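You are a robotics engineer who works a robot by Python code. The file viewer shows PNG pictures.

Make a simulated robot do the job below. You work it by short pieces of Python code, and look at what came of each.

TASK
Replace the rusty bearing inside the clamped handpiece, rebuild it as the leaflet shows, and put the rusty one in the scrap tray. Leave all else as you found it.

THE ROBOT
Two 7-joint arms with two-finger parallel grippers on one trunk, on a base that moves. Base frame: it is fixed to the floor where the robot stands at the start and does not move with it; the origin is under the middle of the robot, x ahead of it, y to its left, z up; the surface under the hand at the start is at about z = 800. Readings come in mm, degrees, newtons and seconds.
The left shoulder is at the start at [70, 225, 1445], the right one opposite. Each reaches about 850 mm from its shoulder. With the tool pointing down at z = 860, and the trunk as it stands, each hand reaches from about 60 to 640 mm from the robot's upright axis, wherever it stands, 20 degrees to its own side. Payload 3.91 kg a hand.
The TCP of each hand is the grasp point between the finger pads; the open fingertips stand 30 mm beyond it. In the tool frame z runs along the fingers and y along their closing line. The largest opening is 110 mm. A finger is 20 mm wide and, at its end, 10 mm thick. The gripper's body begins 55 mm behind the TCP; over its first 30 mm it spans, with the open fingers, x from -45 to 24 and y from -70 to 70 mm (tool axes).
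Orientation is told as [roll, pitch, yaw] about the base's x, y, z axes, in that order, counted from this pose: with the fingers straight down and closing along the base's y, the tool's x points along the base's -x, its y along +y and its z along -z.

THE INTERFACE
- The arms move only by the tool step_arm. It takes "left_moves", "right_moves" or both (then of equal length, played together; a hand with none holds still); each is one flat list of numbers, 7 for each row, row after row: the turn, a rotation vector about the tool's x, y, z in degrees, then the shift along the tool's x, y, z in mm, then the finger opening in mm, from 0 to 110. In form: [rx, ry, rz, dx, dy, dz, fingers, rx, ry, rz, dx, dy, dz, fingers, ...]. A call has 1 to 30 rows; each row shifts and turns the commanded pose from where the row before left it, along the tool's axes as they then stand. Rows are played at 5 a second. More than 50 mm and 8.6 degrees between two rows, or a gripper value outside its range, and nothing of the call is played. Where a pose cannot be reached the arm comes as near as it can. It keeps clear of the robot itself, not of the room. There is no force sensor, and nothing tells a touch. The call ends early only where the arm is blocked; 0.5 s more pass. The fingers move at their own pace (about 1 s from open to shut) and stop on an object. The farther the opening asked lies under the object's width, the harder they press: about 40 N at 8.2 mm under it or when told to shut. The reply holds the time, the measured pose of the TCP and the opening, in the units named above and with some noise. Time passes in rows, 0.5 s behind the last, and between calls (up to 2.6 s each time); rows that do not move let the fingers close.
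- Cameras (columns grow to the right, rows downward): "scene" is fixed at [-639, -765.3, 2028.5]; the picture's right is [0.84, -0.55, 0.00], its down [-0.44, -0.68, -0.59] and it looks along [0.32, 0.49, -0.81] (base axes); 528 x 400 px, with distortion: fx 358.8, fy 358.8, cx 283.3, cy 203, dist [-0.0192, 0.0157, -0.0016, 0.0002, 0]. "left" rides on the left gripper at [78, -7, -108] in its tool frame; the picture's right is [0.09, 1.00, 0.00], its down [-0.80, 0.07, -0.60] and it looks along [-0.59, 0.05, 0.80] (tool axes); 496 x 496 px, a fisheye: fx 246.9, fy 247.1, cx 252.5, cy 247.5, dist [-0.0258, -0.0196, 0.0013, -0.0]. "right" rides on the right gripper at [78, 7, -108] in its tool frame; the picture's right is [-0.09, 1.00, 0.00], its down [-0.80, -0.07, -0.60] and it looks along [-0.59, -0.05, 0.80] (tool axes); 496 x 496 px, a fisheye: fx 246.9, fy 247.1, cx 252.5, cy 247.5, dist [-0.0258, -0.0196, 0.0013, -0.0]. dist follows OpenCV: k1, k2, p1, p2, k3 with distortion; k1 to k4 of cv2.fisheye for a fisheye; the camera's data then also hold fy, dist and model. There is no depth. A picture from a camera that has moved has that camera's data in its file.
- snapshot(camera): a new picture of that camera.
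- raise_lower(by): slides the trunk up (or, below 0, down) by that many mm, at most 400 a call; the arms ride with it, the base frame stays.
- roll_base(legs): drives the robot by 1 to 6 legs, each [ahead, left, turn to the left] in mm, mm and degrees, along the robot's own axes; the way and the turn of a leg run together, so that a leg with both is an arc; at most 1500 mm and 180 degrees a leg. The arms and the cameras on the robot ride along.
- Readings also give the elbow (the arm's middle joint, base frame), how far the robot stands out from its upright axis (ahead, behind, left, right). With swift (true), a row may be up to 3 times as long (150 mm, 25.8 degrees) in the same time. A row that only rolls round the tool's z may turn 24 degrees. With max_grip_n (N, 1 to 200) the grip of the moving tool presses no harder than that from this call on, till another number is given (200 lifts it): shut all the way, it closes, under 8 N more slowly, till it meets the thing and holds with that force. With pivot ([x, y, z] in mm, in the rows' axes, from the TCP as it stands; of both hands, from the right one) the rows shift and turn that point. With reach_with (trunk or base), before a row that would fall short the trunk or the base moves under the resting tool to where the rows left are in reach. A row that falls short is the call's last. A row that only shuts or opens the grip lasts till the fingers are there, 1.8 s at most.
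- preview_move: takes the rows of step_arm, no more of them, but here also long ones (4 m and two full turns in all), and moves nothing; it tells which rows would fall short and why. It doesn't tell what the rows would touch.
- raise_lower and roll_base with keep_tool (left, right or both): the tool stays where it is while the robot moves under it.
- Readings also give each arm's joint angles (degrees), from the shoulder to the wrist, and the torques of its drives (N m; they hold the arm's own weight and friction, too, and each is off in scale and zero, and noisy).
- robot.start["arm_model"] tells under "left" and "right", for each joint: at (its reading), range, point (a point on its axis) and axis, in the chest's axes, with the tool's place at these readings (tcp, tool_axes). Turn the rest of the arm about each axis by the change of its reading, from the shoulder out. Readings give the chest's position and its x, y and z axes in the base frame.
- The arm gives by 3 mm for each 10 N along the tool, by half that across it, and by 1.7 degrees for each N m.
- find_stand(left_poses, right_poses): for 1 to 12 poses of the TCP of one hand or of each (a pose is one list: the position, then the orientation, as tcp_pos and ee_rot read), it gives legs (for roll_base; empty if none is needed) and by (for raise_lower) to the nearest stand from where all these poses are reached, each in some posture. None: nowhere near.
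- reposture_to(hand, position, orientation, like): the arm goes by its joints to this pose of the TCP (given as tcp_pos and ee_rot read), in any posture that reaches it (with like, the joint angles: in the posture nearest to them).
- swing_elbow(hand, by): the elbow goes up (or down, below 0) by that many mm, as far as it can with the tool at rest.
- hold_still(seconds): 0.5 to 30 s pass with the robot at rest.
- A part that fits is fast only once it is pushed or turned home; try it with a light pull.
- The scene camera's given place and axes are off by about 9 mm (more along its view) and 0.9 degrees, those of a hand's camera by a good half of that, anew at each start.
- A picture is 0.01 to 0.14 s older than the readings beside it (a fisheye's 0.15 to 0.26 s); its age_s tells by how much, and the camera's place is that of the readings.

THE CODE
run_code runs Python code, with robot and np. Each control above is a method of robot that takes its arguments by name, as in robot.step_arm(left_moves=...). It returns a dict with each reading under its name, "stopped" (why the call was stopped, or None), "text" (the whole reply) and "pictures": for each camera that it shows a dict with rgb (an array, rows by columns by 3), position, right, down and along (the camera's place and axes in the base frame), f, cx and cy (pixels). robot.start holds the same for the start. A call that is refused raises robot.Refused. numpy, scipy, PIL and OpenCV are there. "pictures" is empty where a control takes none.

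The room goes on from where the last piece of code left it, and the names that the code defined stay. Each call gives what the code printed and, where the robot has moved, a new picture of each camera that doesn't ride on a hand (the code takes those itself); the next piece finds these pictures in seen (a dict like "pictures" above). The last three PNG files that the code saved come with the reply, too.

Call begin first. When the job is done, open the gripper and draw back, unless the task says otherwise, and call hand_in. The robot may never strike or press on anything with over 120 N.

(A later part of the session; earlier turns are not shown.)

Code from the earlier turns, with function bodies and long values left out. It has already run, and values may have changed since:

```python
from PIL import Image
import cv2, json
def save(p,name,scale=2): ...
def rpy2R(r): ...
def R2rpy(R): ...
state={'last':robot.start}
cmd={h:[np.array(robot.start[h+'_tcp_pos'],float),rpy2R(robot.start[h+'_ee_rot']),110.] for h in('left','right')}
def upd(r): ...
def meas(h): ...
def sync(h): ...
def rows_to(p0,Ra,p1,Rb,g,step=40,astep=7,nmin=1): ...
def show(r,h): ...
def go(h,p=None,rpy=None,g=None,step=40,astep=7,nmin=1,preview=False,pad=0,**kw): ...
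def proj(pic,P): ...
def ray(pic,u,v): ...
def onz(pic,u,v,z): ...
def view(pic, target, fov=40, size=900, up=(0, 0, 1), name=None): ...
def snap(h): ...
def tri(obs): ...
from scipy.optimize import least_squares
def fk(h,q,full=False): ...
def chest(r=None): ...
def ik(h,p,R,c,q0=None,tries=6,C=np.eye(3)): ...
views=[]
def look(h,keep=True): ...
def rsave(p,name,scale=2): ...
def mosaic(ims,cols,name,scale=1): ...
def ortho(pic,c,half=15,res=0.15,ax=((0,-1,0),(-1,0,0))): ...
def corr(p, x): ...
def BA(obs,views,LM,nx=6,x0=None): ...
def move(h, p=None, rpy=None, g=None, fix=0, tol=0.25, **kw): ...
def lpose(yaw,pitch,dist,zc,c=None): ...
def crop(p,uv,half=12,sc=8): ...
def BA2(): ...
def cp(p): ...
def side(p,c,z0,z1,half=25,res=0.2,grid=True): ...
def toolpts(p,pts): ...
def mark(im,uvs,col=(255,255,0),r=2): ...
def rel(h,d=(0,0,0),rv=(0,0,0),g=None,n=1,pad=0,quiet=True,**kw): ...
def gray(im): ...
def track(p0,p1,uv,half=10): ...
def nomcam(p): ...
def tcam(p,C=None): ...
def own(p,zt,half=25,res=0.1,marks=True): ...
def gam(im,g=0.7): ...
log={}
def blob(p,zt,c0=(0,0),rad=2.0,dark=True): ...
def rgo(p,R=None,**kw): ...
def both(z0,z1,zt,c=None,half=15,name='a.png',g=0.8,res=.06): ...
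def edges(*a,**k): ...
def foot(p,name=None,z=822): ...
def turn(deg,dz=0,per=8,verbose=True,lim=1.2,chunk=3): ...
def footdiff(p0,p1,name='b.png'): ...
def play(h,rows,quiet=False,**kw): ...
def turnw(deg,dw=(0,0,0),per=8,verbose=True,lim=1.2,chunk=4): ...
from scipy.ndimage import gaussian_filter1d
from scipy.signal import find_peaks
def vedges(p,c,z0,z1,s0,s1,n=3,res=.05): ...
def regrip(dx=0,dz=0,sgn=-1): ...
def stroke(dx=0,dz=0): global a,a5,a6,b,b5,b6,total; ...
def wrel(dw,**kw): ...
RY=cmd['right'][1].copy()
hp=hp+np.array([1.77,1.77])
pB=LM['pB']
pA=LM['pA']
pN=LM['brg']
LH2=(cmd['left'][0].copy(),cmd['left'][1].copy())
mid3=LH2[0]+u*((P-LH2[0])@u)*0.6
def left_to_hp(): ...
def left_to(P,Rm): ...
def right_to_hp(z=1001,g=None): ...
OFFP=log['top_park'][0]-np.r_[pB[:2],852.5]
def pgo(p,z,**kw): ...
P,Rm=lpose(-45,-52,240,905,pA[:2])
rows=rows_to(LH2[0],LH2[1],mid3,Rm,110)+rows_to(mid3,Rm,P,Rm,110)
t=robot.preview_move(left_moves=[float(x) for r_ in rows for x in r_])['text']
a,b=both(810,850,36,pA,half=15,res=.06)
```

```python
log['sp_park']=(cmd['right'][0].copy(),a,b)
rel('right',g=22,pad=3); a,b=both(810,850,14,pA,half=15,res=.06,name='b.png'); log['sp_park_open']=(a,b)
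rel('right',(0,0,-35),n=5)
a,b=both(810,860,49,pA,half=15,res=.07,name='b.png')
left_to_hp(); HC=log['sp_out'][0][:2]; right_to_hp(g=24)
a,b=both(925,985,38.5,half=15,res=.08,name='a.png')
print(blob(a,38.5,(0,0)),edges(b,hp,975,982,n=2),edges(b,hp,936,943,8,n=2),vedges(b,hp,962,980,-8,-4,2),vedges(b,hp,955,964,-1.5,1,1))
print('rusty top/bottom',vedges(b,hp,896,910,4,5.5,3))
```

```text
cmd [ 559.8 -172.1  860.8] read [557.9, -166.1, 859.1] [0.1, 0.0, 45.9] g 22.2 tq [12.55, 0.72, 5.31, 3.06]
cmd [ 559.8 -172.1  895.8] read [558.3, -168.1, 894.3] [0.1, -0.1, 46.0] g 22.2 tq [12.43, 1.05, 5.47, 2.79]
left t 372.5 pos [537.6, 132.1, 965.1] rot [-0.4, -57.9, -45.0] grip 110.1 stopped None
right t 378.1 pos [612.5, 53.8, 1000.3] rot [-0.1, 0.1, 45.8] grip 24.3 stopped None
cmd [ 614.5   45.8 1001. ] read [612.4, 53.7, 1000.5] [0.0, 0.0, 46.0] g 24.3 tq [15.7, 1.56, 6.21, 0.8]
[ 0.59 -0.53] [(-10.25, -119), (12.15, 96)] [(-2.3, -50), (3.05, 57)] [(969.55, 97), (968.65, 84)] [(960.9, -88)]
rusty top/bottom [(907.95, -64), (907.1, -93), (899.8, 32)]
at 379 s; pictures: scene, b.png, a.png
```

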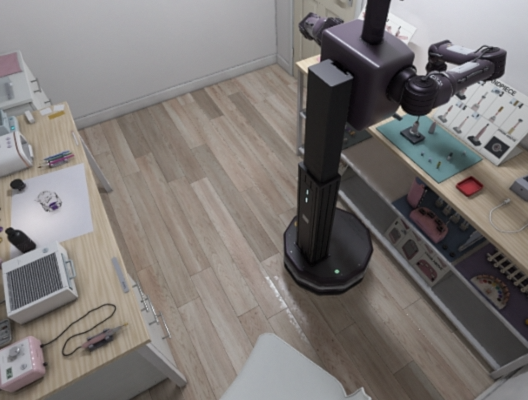

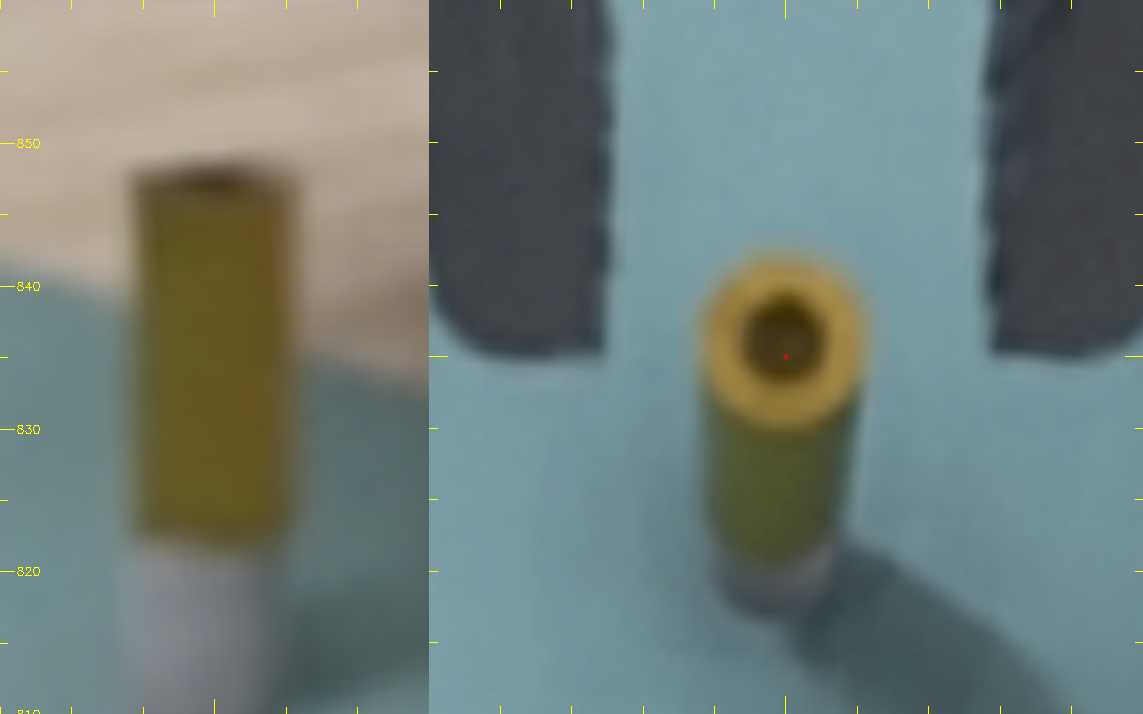

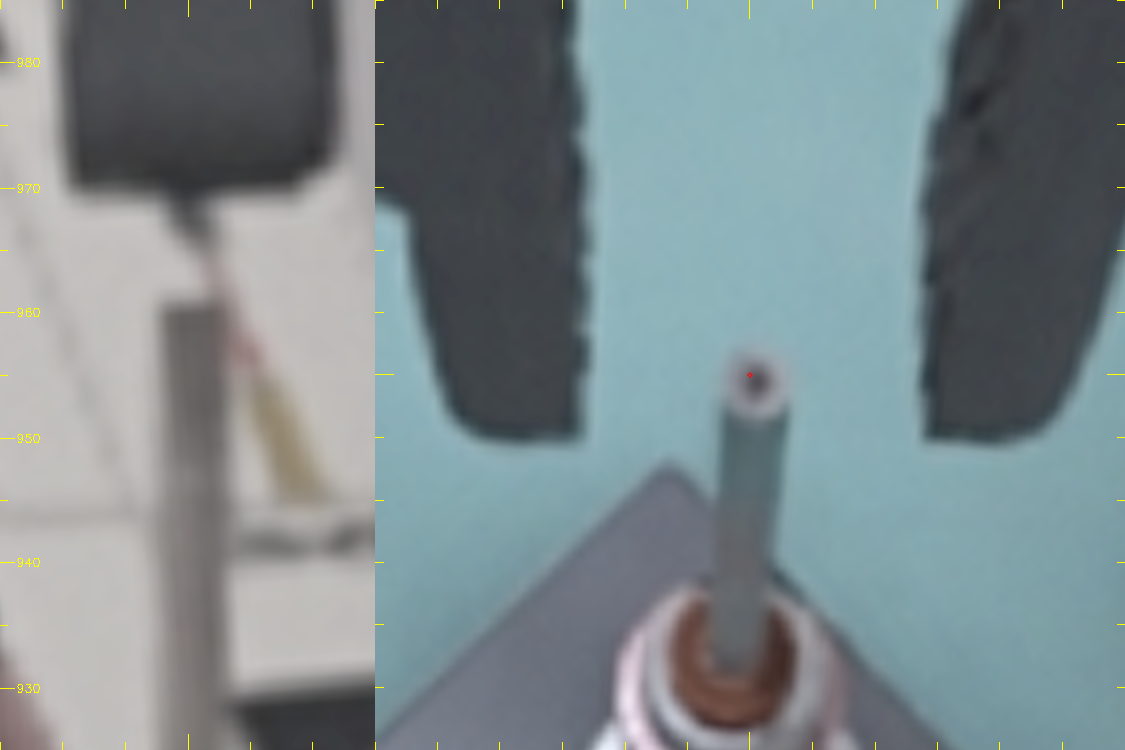

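```python
rel('right',(0,-.5,9),n=3); rel('right',(0,0,55),n=11)
a,b=both(885,925,30,half=15,res=.06,name='a.png')
print(blob(a,-25,(0,0)),edges(b,hp,932,938,n=2),vedges(b,hp,896,912,7.5,9.5,2))
```

```text
cmd [614.8  45.5 937. ] read [613.7, 52.1, 933.8] [0.0, -0.1, 45.8] g 24.3 tq [15.51, 0.39, 5.7, 1.14]
[-0.25  0.18] [(-9.9, -130), (12.9, 111)] [(902.1, 25), (901.15, 33)]
at 383 s; pictures: scene, a.png
```

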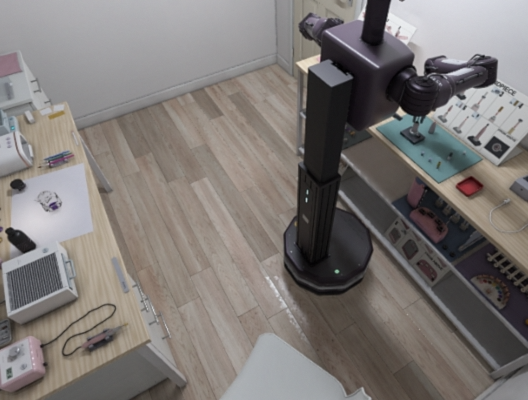

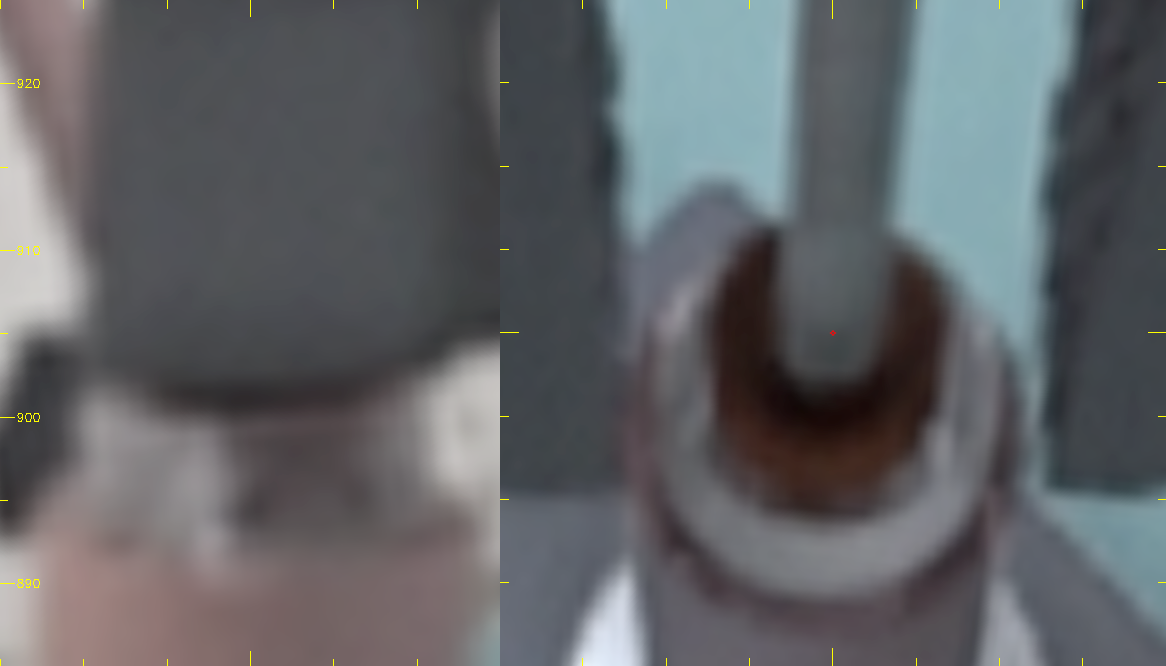

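```python
rel('right',(-.4,.1,3.8),n=3)
a,b=both(885,925,26,half=15,res=.06,name='b.png'); print(blob(a,-28.8,(0,0)))
rel('right',g=0,pad=2,max_grip_n=25)
a,b=both(885,925,26,half=15,res=.06,name='a.png'); print(blob(a,-28.8,(0,0))); log['rust_grip']=(cmd['right'][0].copy(),a,b); b9=b
```

```text
cmd [615.1  45.9 933.2] read [614.1, 51.8, 930.6] [0.0, 0.0, 45.8] g 24.3 tq [15.07, -0.03, 5.85, 1.01]
[ 2.2  -0.15]
cmd [615.1  45.9 933.2] read [615.1, 52.0, 930.8] [0.0, 0.1, 45.9] g 13.7 tq [14.71, 1.03, 4.51, 0.55]
[0.82 0.17]
at 387 s; pictures: scene, b.png, a.png
```

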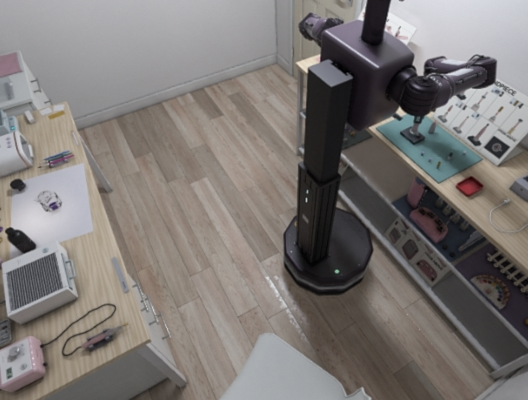

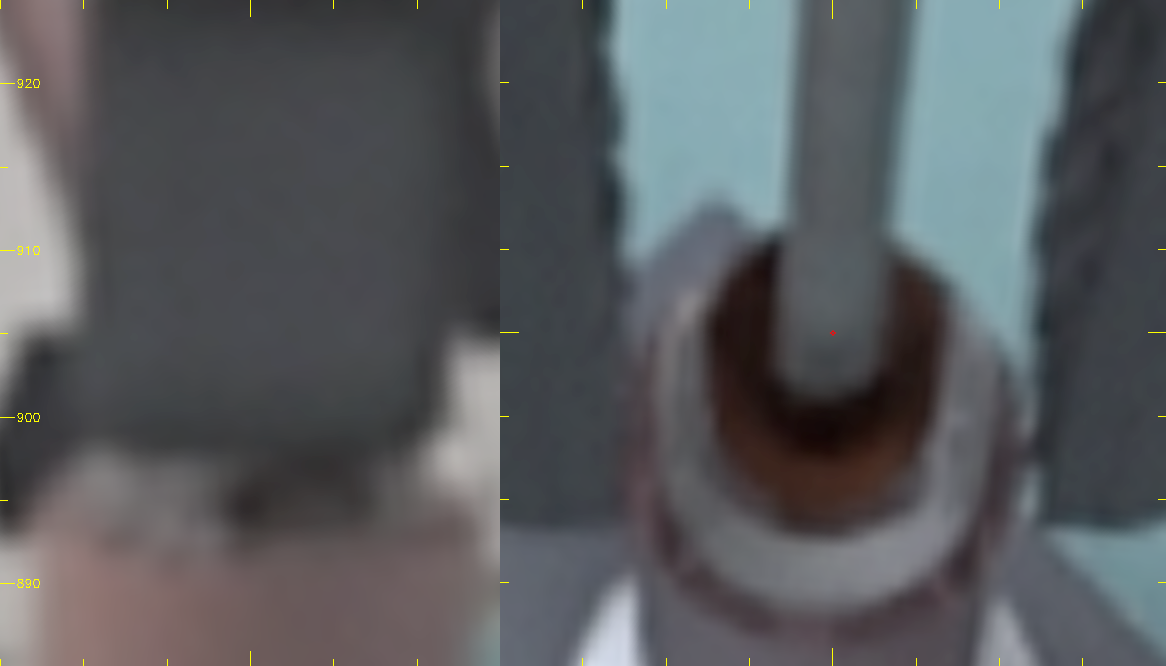

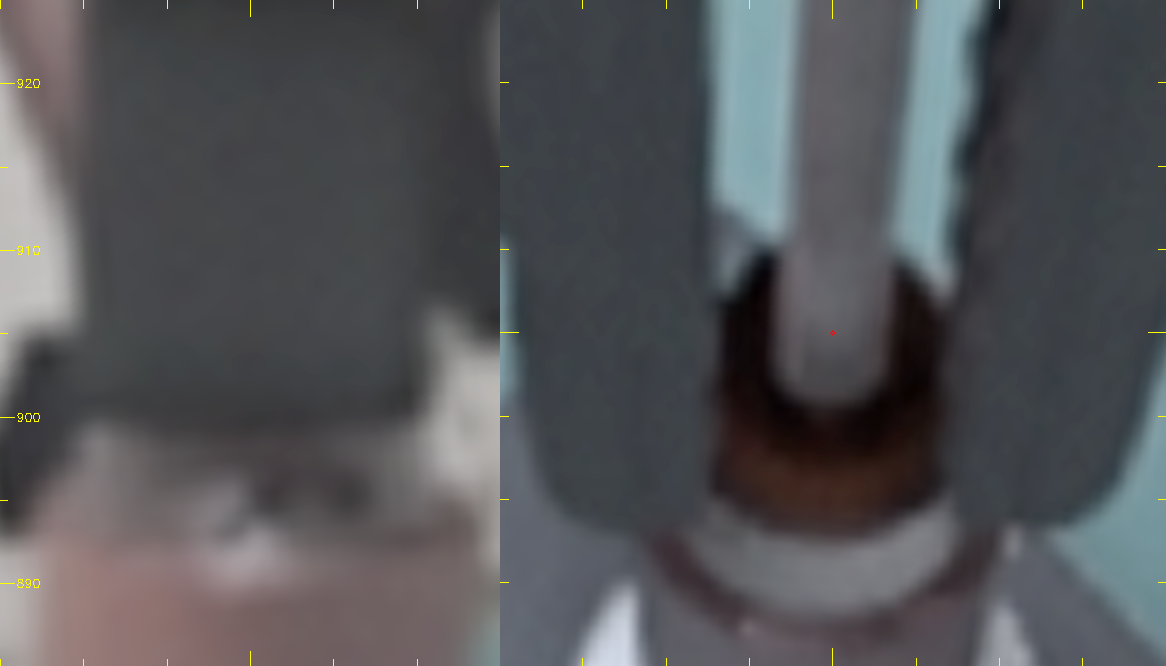

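```python
rel('right',(0,0,-3),n=3); rel('right',(0,0,-4),n=3)
a,b=both(885,925,26,half=15,res=.06,name='a.png'); footdiff(b9,b)
```

```text
cmd [615.1  45.9 940.2] read [613.2, 53.0, 937.2] [-0.1, -0.1, 45.9] g 13.7 tq [13.99, 0.18, 5.74, 1.04]
at 389 s; pictures: scene, a.png, b.png
```

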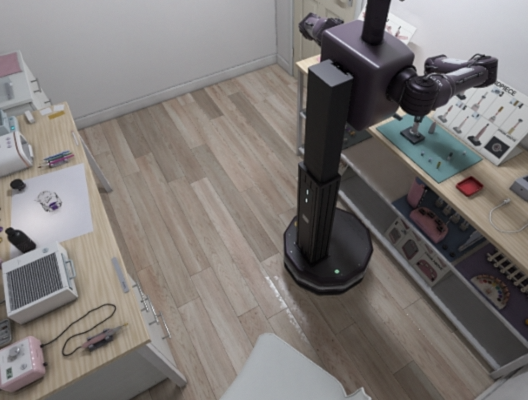

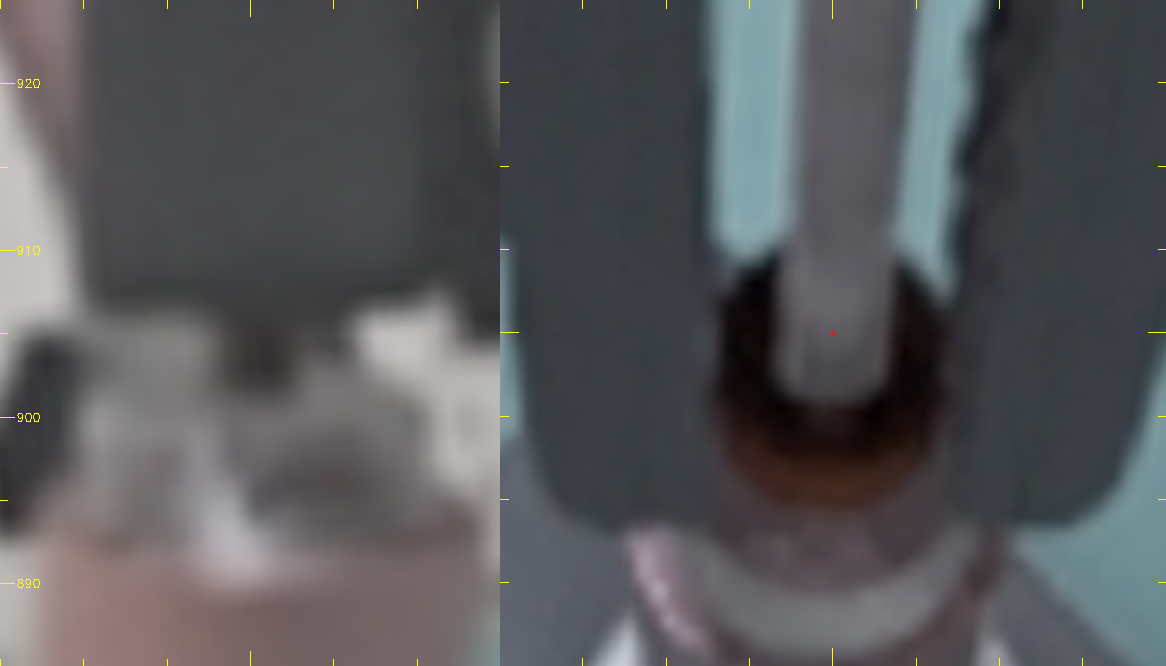

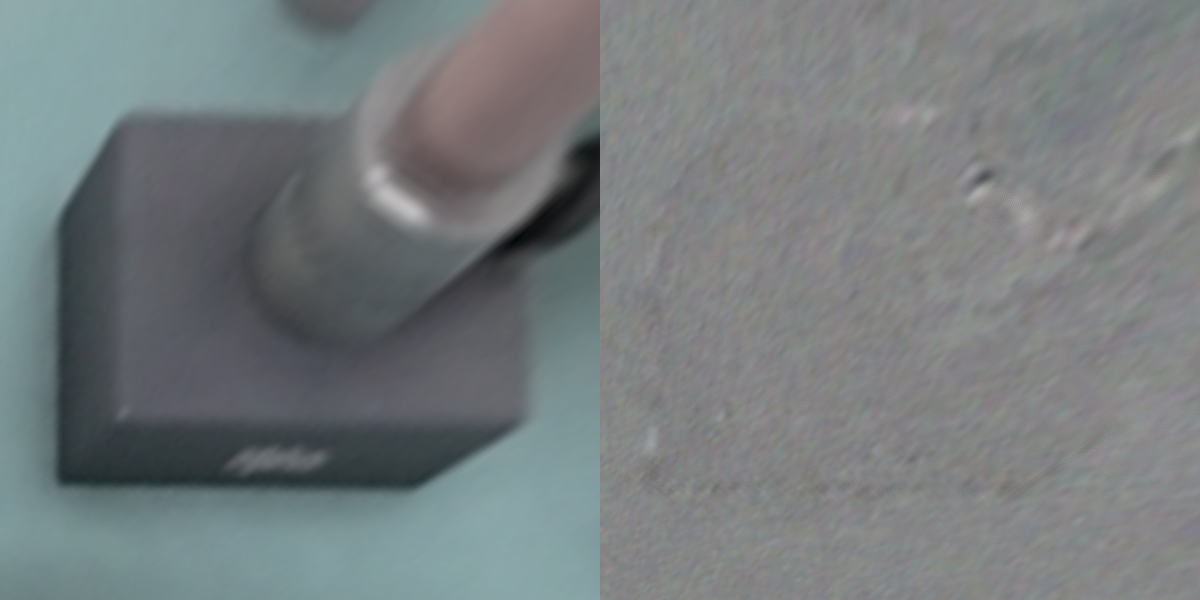

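```python
rel('right',(0,0,-56),n=18)
a,b=both(945,985,26,half=15,res=.06,name='b.png'); log['rust_out']=(cmd['right'][0].copy(),a,b)
rel('right',(0,0,-25),n=3)
pgo([590,-200],1020,step=30); pgo([580,-330],1000,step=30); pgo([580,-330],910,step=25)
t1=look('right',False); rsave(t1,'a.png'); print(state['last']['right_joint angles'])
mosaic([ortho(cp(v),[580,-330,818],90,.3) for v in (views[1],views[11],t1)],3,'c.png')
```

```text
cmd [615.1  45.9 996.2] read [613.1, 51.9, 993.0] [0.0, 0.2, 46.1] g 13.7 tq [14.7, 1.63, 6.09, 0.1]
right t 397.3 pos [590.1, -197.6, 1021.6] rot [0.0, 0.0, 45.9] grip 13.7 stopped None
right t 398.9 pos [579.3, -326.8, 1001.7] rot [0.0, 0.0, 45.9] grip 13.7 stopped None
right t 400.2 pos [579.3, -328.4, 909.7] rot [0.1, 0.1, 45.9] grip 13.7 stopped None
[91.3, 62.2, -124.1, 94.5, -57.0, -2.0, 75.7]
at 401 s; pictures: scene, b.png, a.png, c.png
```

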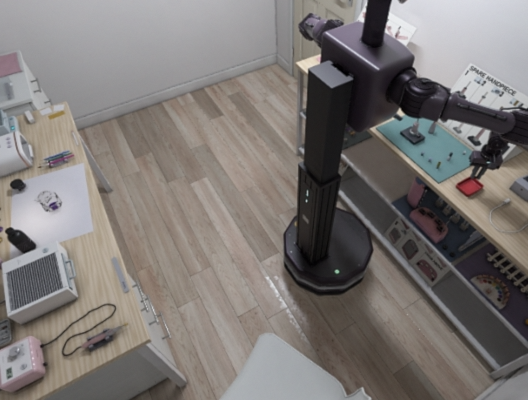

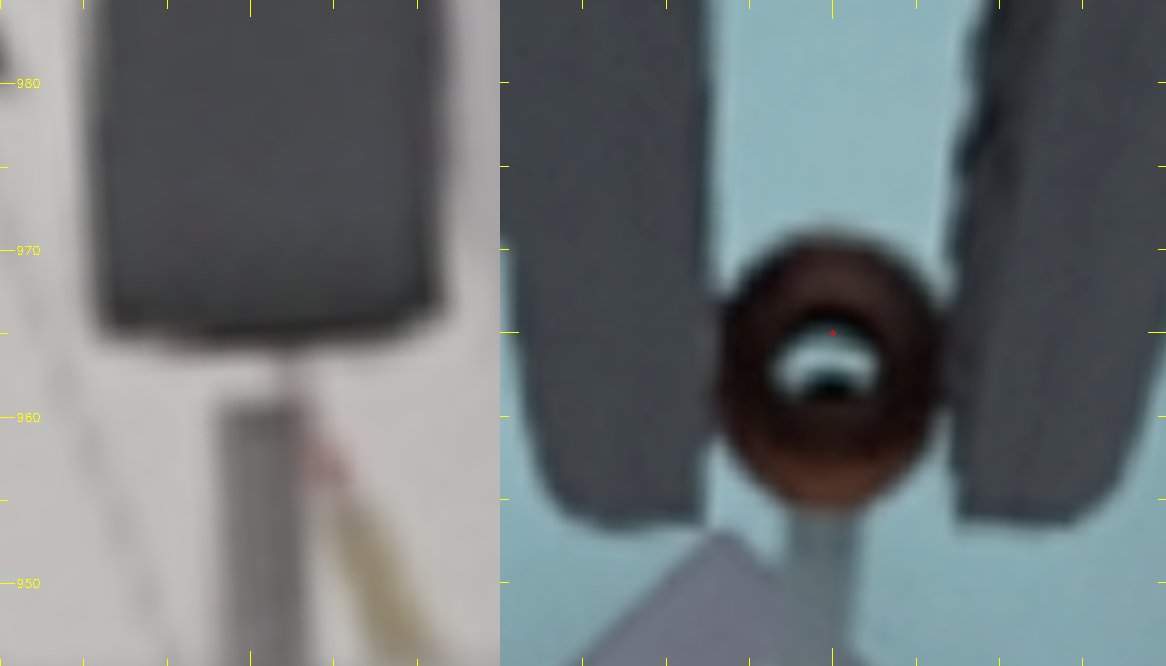

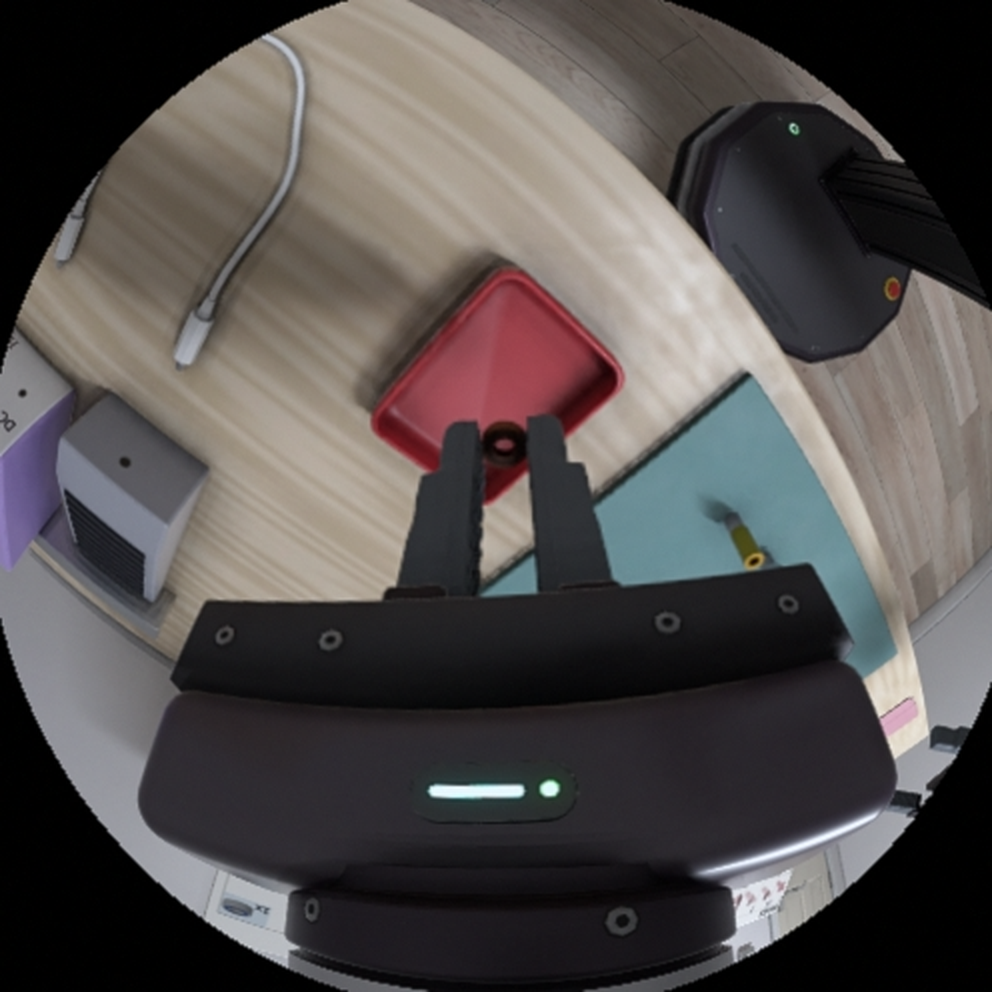

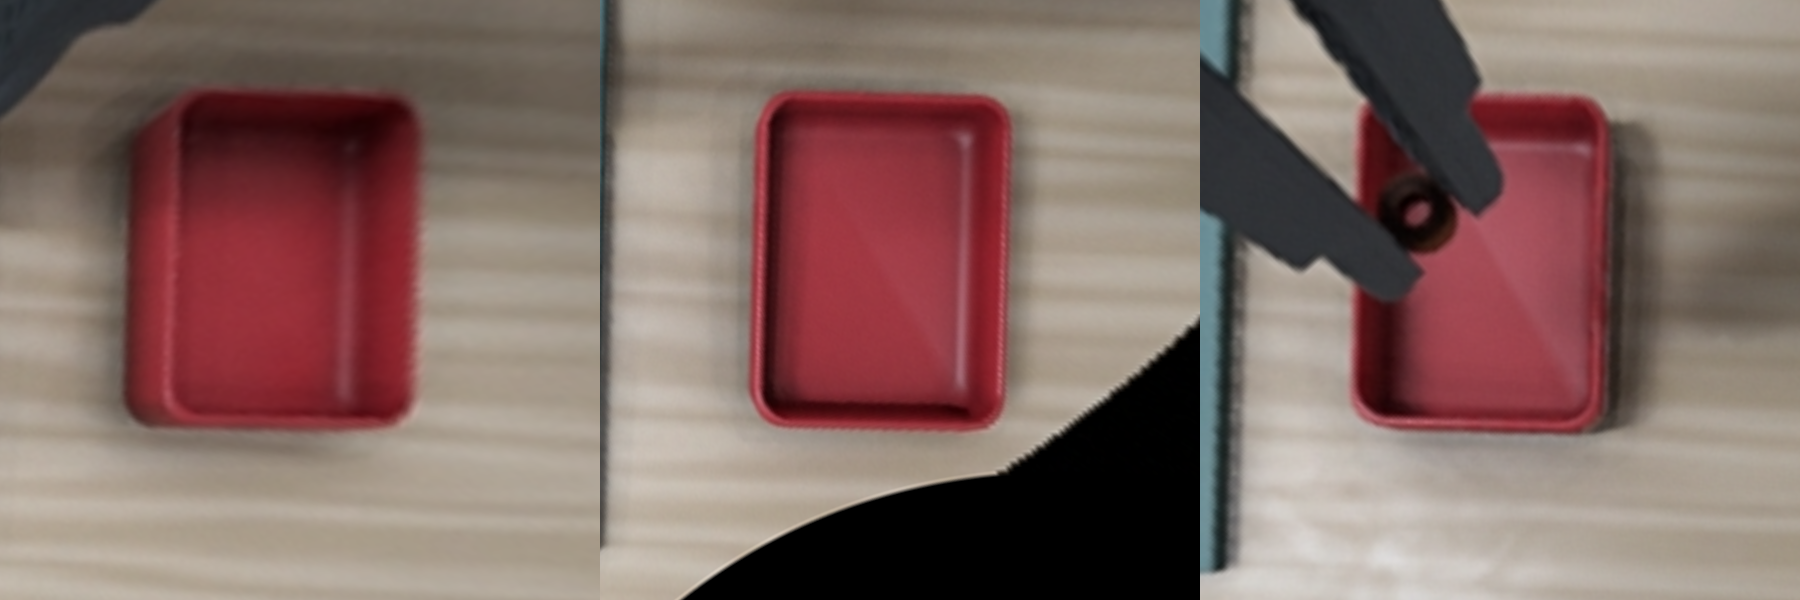

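```python
pgo([591,-324],870,step=20); pgo([591,-324],842,step=8)
t2=look('right',False)
pgo([591,-324],837,step=2); t3=look('right',False); print(state['last']['right_joint torques'])
mosaic([gam(own(t2,35,30,.1)),gam(own(t3,31,30,.1))],2,'a.png')
```

```text
right t 401.7 pos [591.6, -321.9, 870.7] rot [0.0, 0.0, 45.9] grip 13.7 stopped None
right t 402.8 pos [590.9, -321.3, 842.8] rot [0.0, 0.1, 46.0] grip 13.7 stopped None
right t 404.4 pos [591.4, -321.9, 838.3] rot [0.0, 0.1, 46.0] grip 13.7 stopped None
[11.72, 2.01, 4.51, 1.36, -0.26, 0.14, 0.25]
at 405 s; pictures: scene, a.png
```

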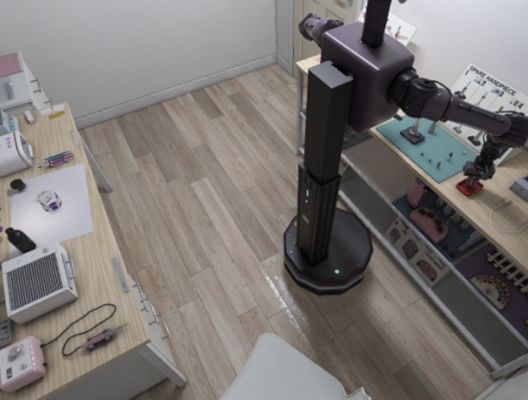

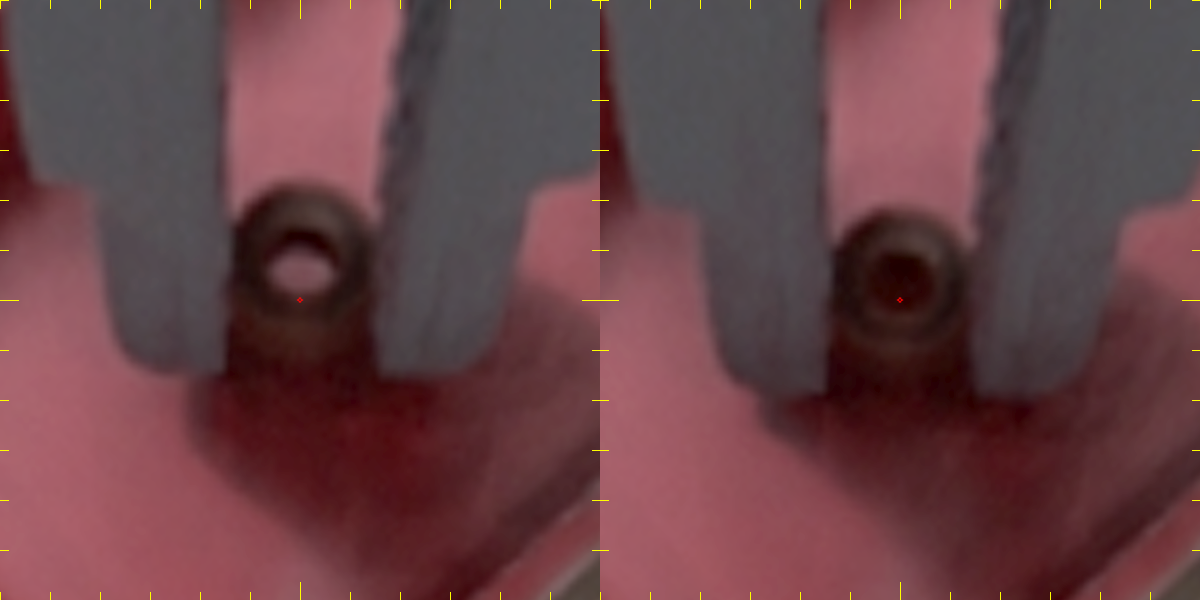

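```python
rel('right',(0,0,.8)); rel('right',g=24,pad=3); rel('right',(0,0,-70),n=6)
t4=look('right',False); Image.fromarray(gam(own(t4,100,60,.15))).save('b.png')
pgo([570,-200],930,step=30); pgo(pN,930,step=25); pgo(pN,880,step=15)
P,Rm=lpose(-45,-52,240,905,pN[:2]); LPN=(P.copy(),Rm.copy()); print(P,mid3)
left_to(P,Rm)
a,b=both(810,860,53,pN,half=15,res=.07)
```

```text
right t 410.6 pos [568.3, -197.8, 932.7] rot [0.0, 0.0, 46.0] grip 23.5 stopped None
right t 412.9 pos [560.1, -66.5, 932.2] rot [0.0, 0.0, 46.0] grip 23.5 stopped None
right t 414.1 pos [561.4, -64.6, 881.5] rot [-0.1, 0.1, 46.0] grip 23.5 stopped None
[490.19068114  12.79861668 899.97339945] [472.99580537  66.48718855 963.91647096]
left t 418.0 pos [487.8, 12.3, 901.9] rot [-0.3, -51.8, -44.9] grip 110.1 stopped None
cmd [562.4 -71.6 883.5] read [561.4, -65.0, 881.5] [-0.1, 0.0, 46.0] g 23.5 tq [13.23, 0.69, 5.45, 3.32]
at 419 s; pictures: scene, b.png, a.png
```

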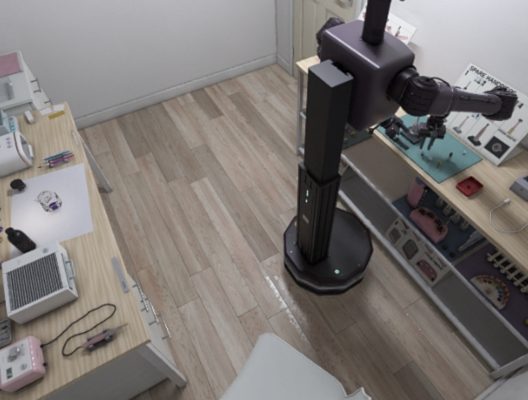

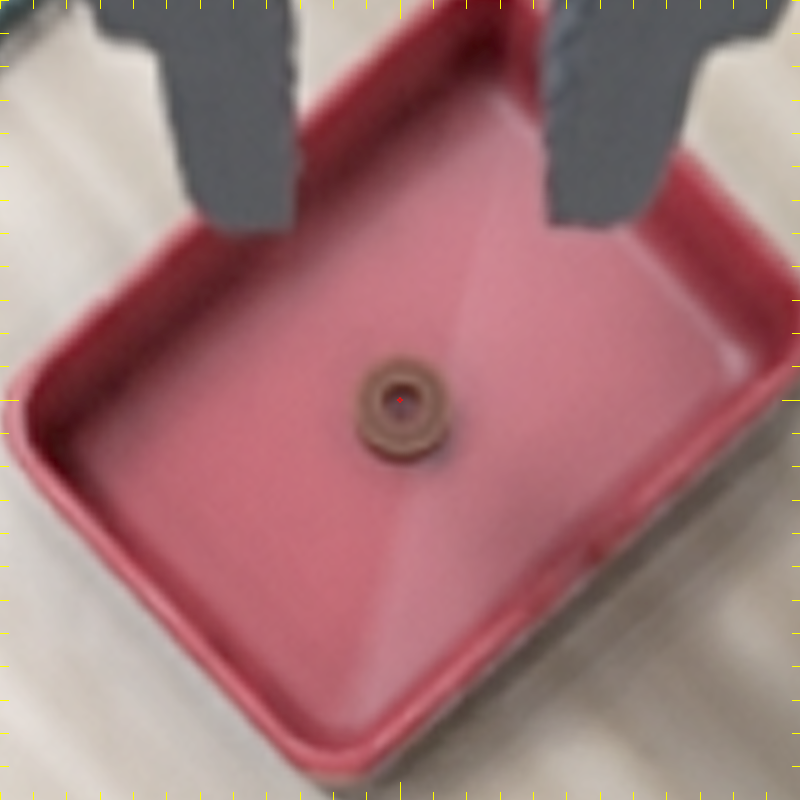

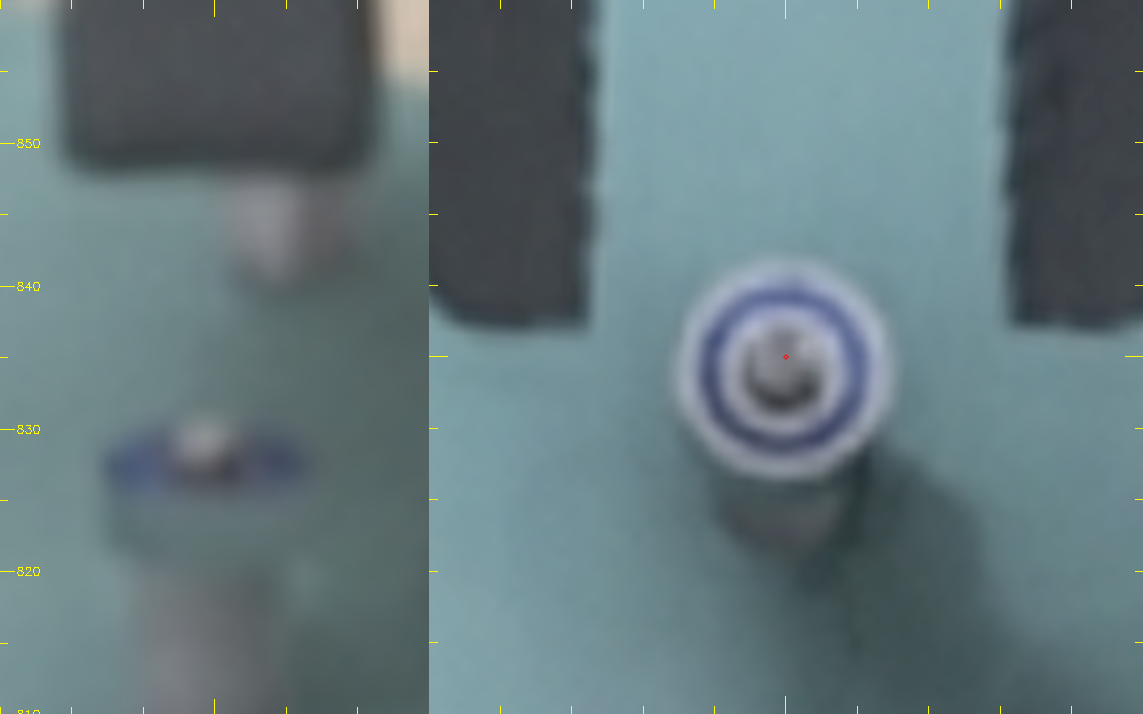

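```python
def ring(p,zt,c0=(0,0)):
    res=.05; im=ortho(tcam(p),[c0[0],c0[1],zt],10,res,ax=((0,-1,0),(1,0,0))).astype(float); n=im.shape[0]; c=(n-1)/2
    from scipy.ndimage import map_coordinates
    sc=cv2.GaussianBlur((im[...,2]-im[...,1])/(im.sum(2)+30)*3-0.3*im.sum(2)/765,(0,0),4)
    cu=cv=0.; th=np.linspace(0,2*np.pi,72,endpoint=False); rr=np.arange(3.8,6.6,.05)
    for _ in range(4):
        S=map_coordinates(sc,[c+(cv+np.outer(np.sin(th),rr))/res,c+(cu+np.outer(np.cos(th),rr))/res],order=1)
        r_=rr[S.argmax(1)]; A=np.stack([np.ones_like(th),np.cos(th),np.sin(th)],1)
        s=least_squares(lambda x:A@x-r_,[5.3,0,0],loss='cauchy',f_scale=.15).x; cu+=s[1]; cv+=s[2]
    return np.array([c0[0]+cv,c0[1]-cu,s[0]]).round(2)
print('refs',ring(log['top_out'][1],25),ring(log['top_park'][1],25),ring(a,54.5))
rel('right',(-.2,.15,28.7),n=9)
a,b=both(810,850,26,pN,half=15,res=.06); print(ring(a,26),edges(b,pN,828,838,14,n=2),vedges(b,pN,812,835,6.5,9,1))
```

```text
refs [0.02 0.04 5.29] [0.04 0.05 5.28] [0.24 0.11 5.24]
cmd [562.5 -71.3 854.8] read [562.7, -65.2, 852.3] [-0.1, 0.0, 46.0] g 23.5 tq [12.81, 0.46, 5.52, 3.04]
[0.28 0.07 5.19] [(-10.95, -40), (11.95, 11)] [(817.35, -7)]
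at 421 s; pictures: scene, a.png
```

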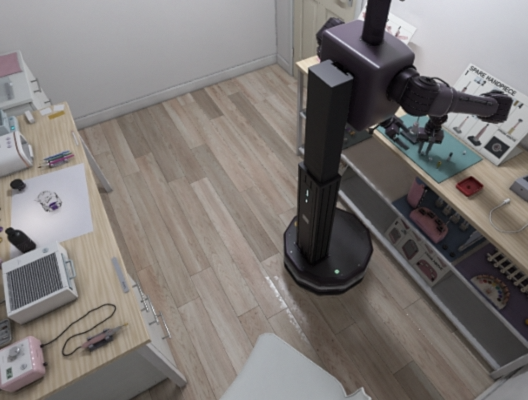

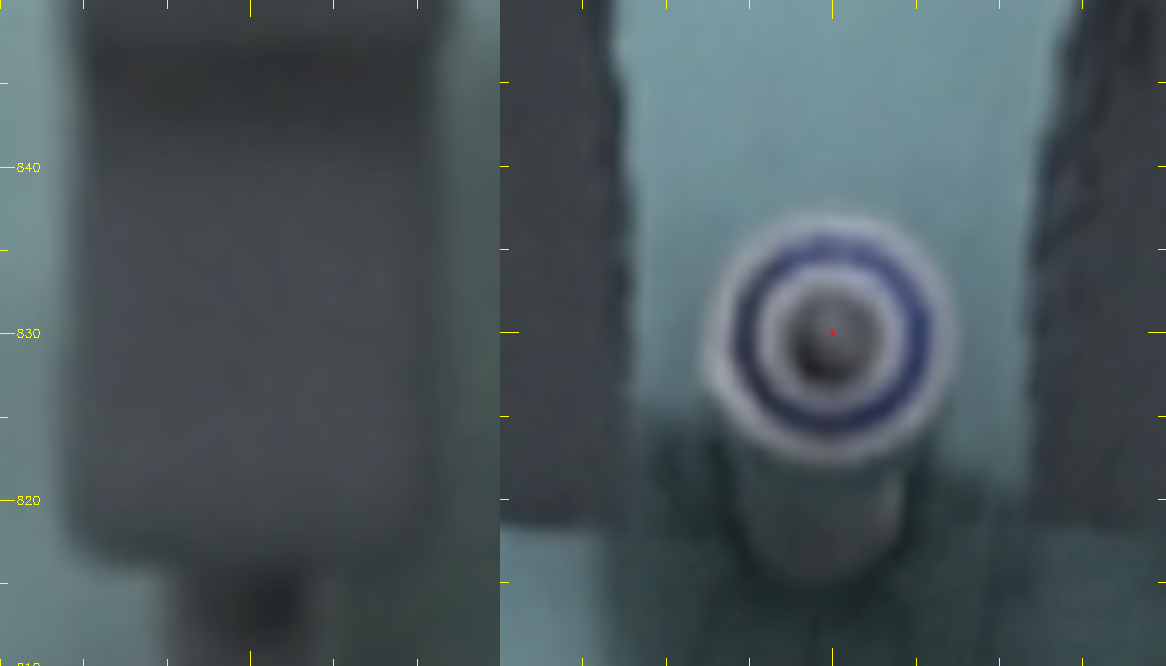

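```python
rel('right',g=0,pad=2,max_grip_n=25)
a,b=both(810,850,26,pN,half=15,res=.06,name='b.png'); print(ring(a,26))
rel('right',(0,0,-14),n=6); rel('right',(0,0,-45),n=4)
a,b=both(865,905,26,pN,half=15,res=.06); print(ring(a,26))
```

```text
cmd [562.5 -71.3 854.8] read [562.3, -66.5, 852.9] [0.2, 0.1, 46.0] g 13.7 tq [13.38, 0.46, 5.48, 2.94]
[ 0.47 -0.03  5.24]
cmd [562.5 -71.3 913.8] read [561.2, -64.7, 910.9] [0.1, 0.2, 46.1] g 13.7 tq [13.71, 1.36, 5.92, 2.77]
[ 0.45 -0.06  5.22]
at 428 s; pictures: scene, b.png, a.png
```

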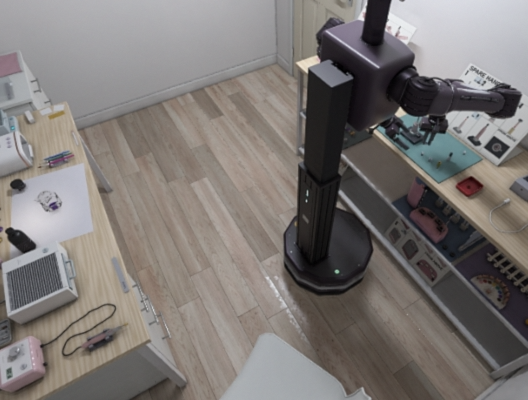

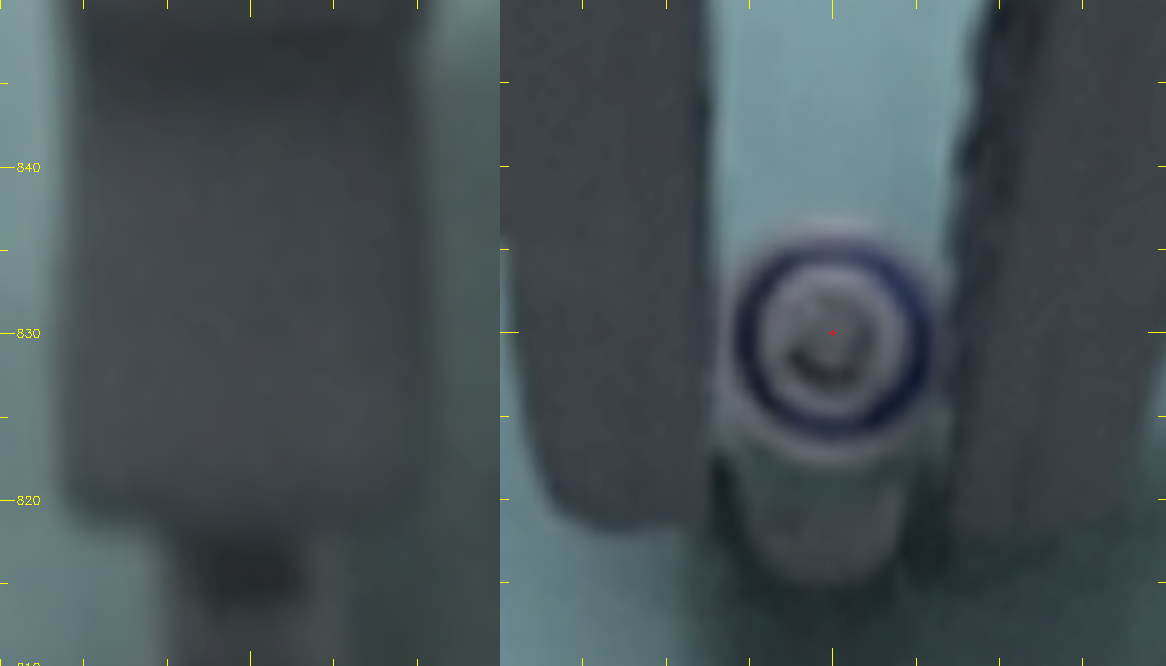

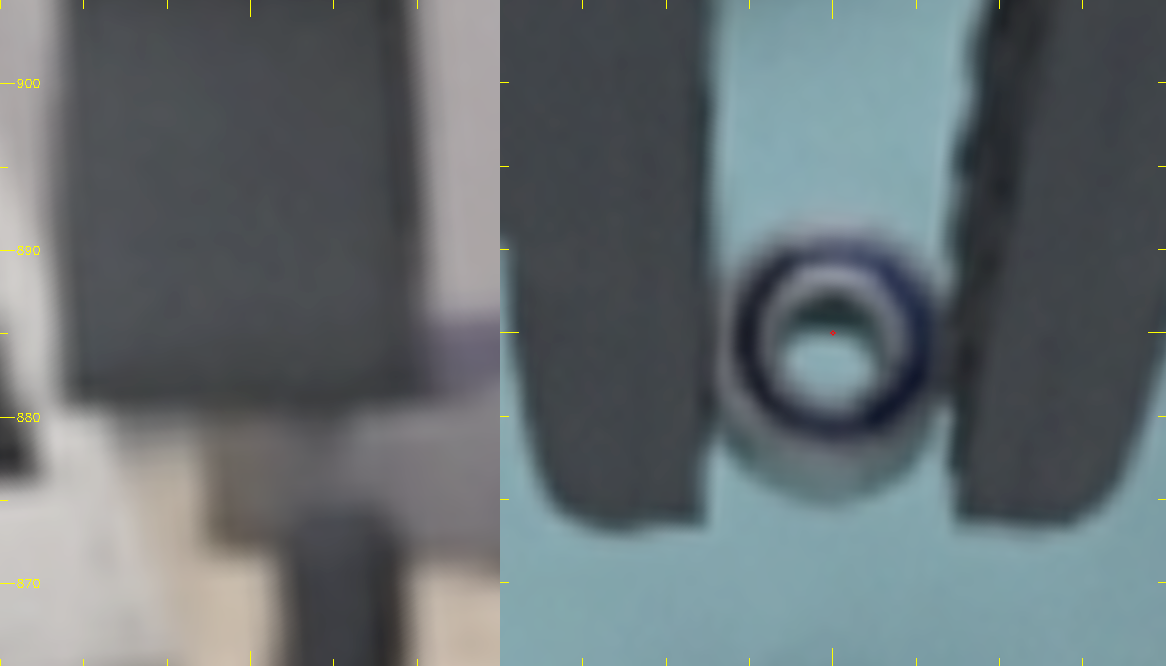

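```python
left_to_hp(); HC=np.array([614.8,45.9]); right_to_hp(z=1003)
a,b=both(945,985,41,half=15,res=.06,name='a.png')
def sidefit(b):
    f=edges(b,hp,976,982,n=2); s=edges(b,hp,934,941,6,n=2)
    print('finger',f,'spindle',s,'d',round((f[0][0]+f[1][0]-s[0][0]-s[1][0])/2,2),'tip',vedges(b,hp,961.8,978,-6,-3.5,1),vedges(b,hp,955,962.5,-1.5,1.5,1))
sidefit(b); sidefit(log['top_out'][2]); sidefit(log['rust_out'][2])
```

```text
left t 431.7 pos [538.9, 130.2, 965.6] rot [-0.2, -58.0, -45.1] grip 110.1 stopped None
right t 436.5 pos [613.6, 52.3, 999.0] rot [0.0, 0.1, 45.9] grip 13.8 stopped None
cmd [ 614.8   45.9 1003. ] read [613.5, 52.6, 999.1] [0.0, 0.1, 45.9] g 13.8 tq [15.7, 1.39, 6.01, 0.45]
finger [(-9.35, -88), (13.1, 101)] spindle [(-1.4, -46), (4.75, 63)] d 0.2 tip [(970.25, 92)] [(960.6, -52)]
finger [(-10.55, -96), (11.15, 93)] spindle [(-2.35, -43), (2.9, 61)] d 0.02 tip [(962.95, 96)] [(960.35, -69)]
finger [(-10.15, -111), (11.9, 81)] spindle [(-2.05, -62), (3.3, 64)] d 0.25 tip [(963.7, 105)] [(961.0, -83)]
at 437 s; pictures: scene, a.png
```

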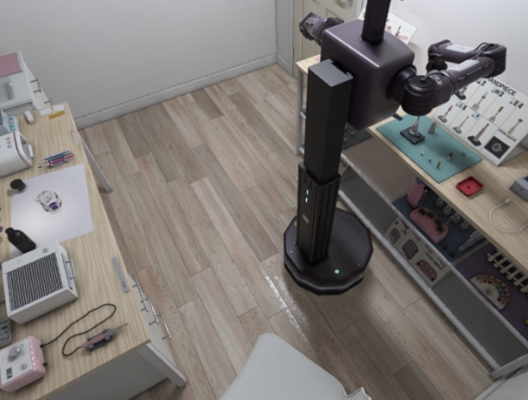

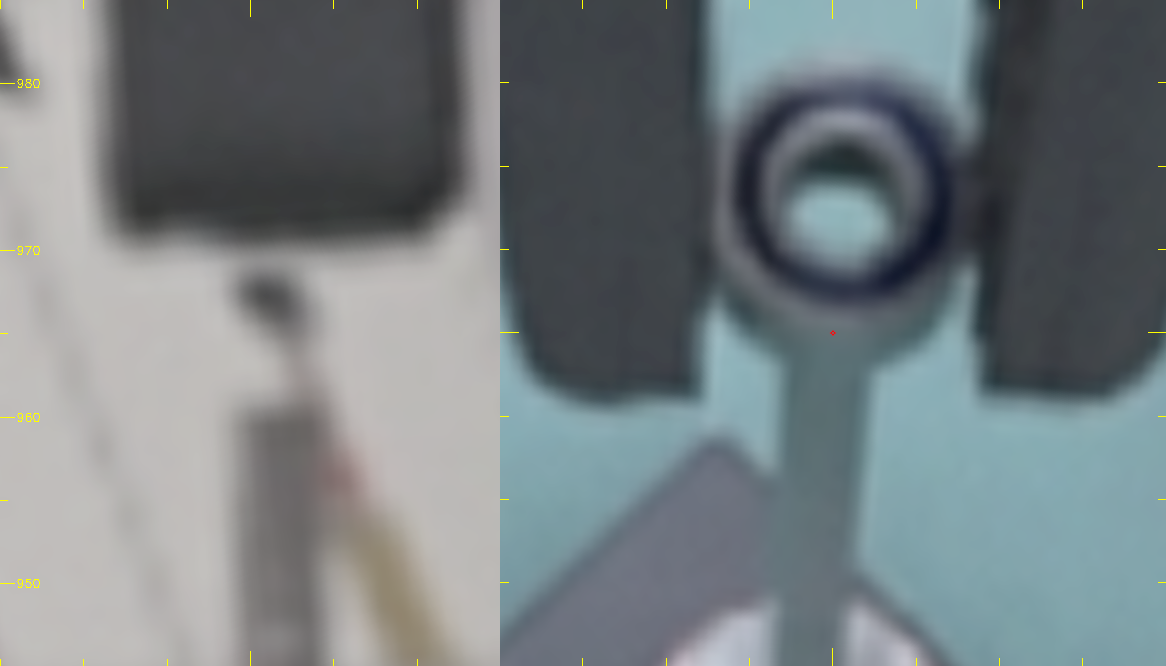

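```python
def yfit(p,z0,z1,half=6,n=2):
    q=tcam(p); res=.05; s=np.arange(-half,half,res); z=np.linspace(z0,z1,30); S,Z=np.meshgrid(s,z)
    uv=proj(q,np.stack([0*S,S,Z],-1).reshape(-1,3)).reshape(len(z),len(s),2).astype(np.float32)
    pr_=cv2.remap(p['rgb'],uv[...,0],uv[...,1],cv2.INTER_CUBIC).astype(float).mean(0)
    d=gaussian_filter1d(pr_,4,axis=0,order=1)/res; m=np.linalg.norm(d,axis=1)
    k,_=find_peaks(m,distance=40); k=sorted(sorted(k,key=lambda i:-m[i])[:n]); e=[round(float(s[i]),2) for i in k]
    return e,round(float(np.mean(e)),2)
print('ref',yfit(log['top_out'][1],48,60),yfit(log['rust_out'][1],52,62),'now',yfit(a,50,62))
rel('right',(-.2,0,7.5),n=4)
a,b=both(945,985,26.5,half=15,res=.06,name='a.png'); sidefit(b); print(yfit(a,50,62))
```

```text
ref ([-3.3, 2.35], -0.47) ([-3.3, 1.95], -0.67) now ([-2.75, 3.05], 0.15)
cmd [614.9  46.  995.5] read [614.5, 52.5, 991.8] [0.0, -0.1, 46.0] g 13.8 tq [15.24, 1.3, 5.95, 0.25]
finger [(-9.45, -113), (12.6, 87)] spindle [(-1.3, -52), (4.65, 63)] d -0.1 tip [(964.2, 108)] [(960.6, -62)]
([-2.75, 2.9], 0.07)
at 439 s; pictures: scene, a.png
```

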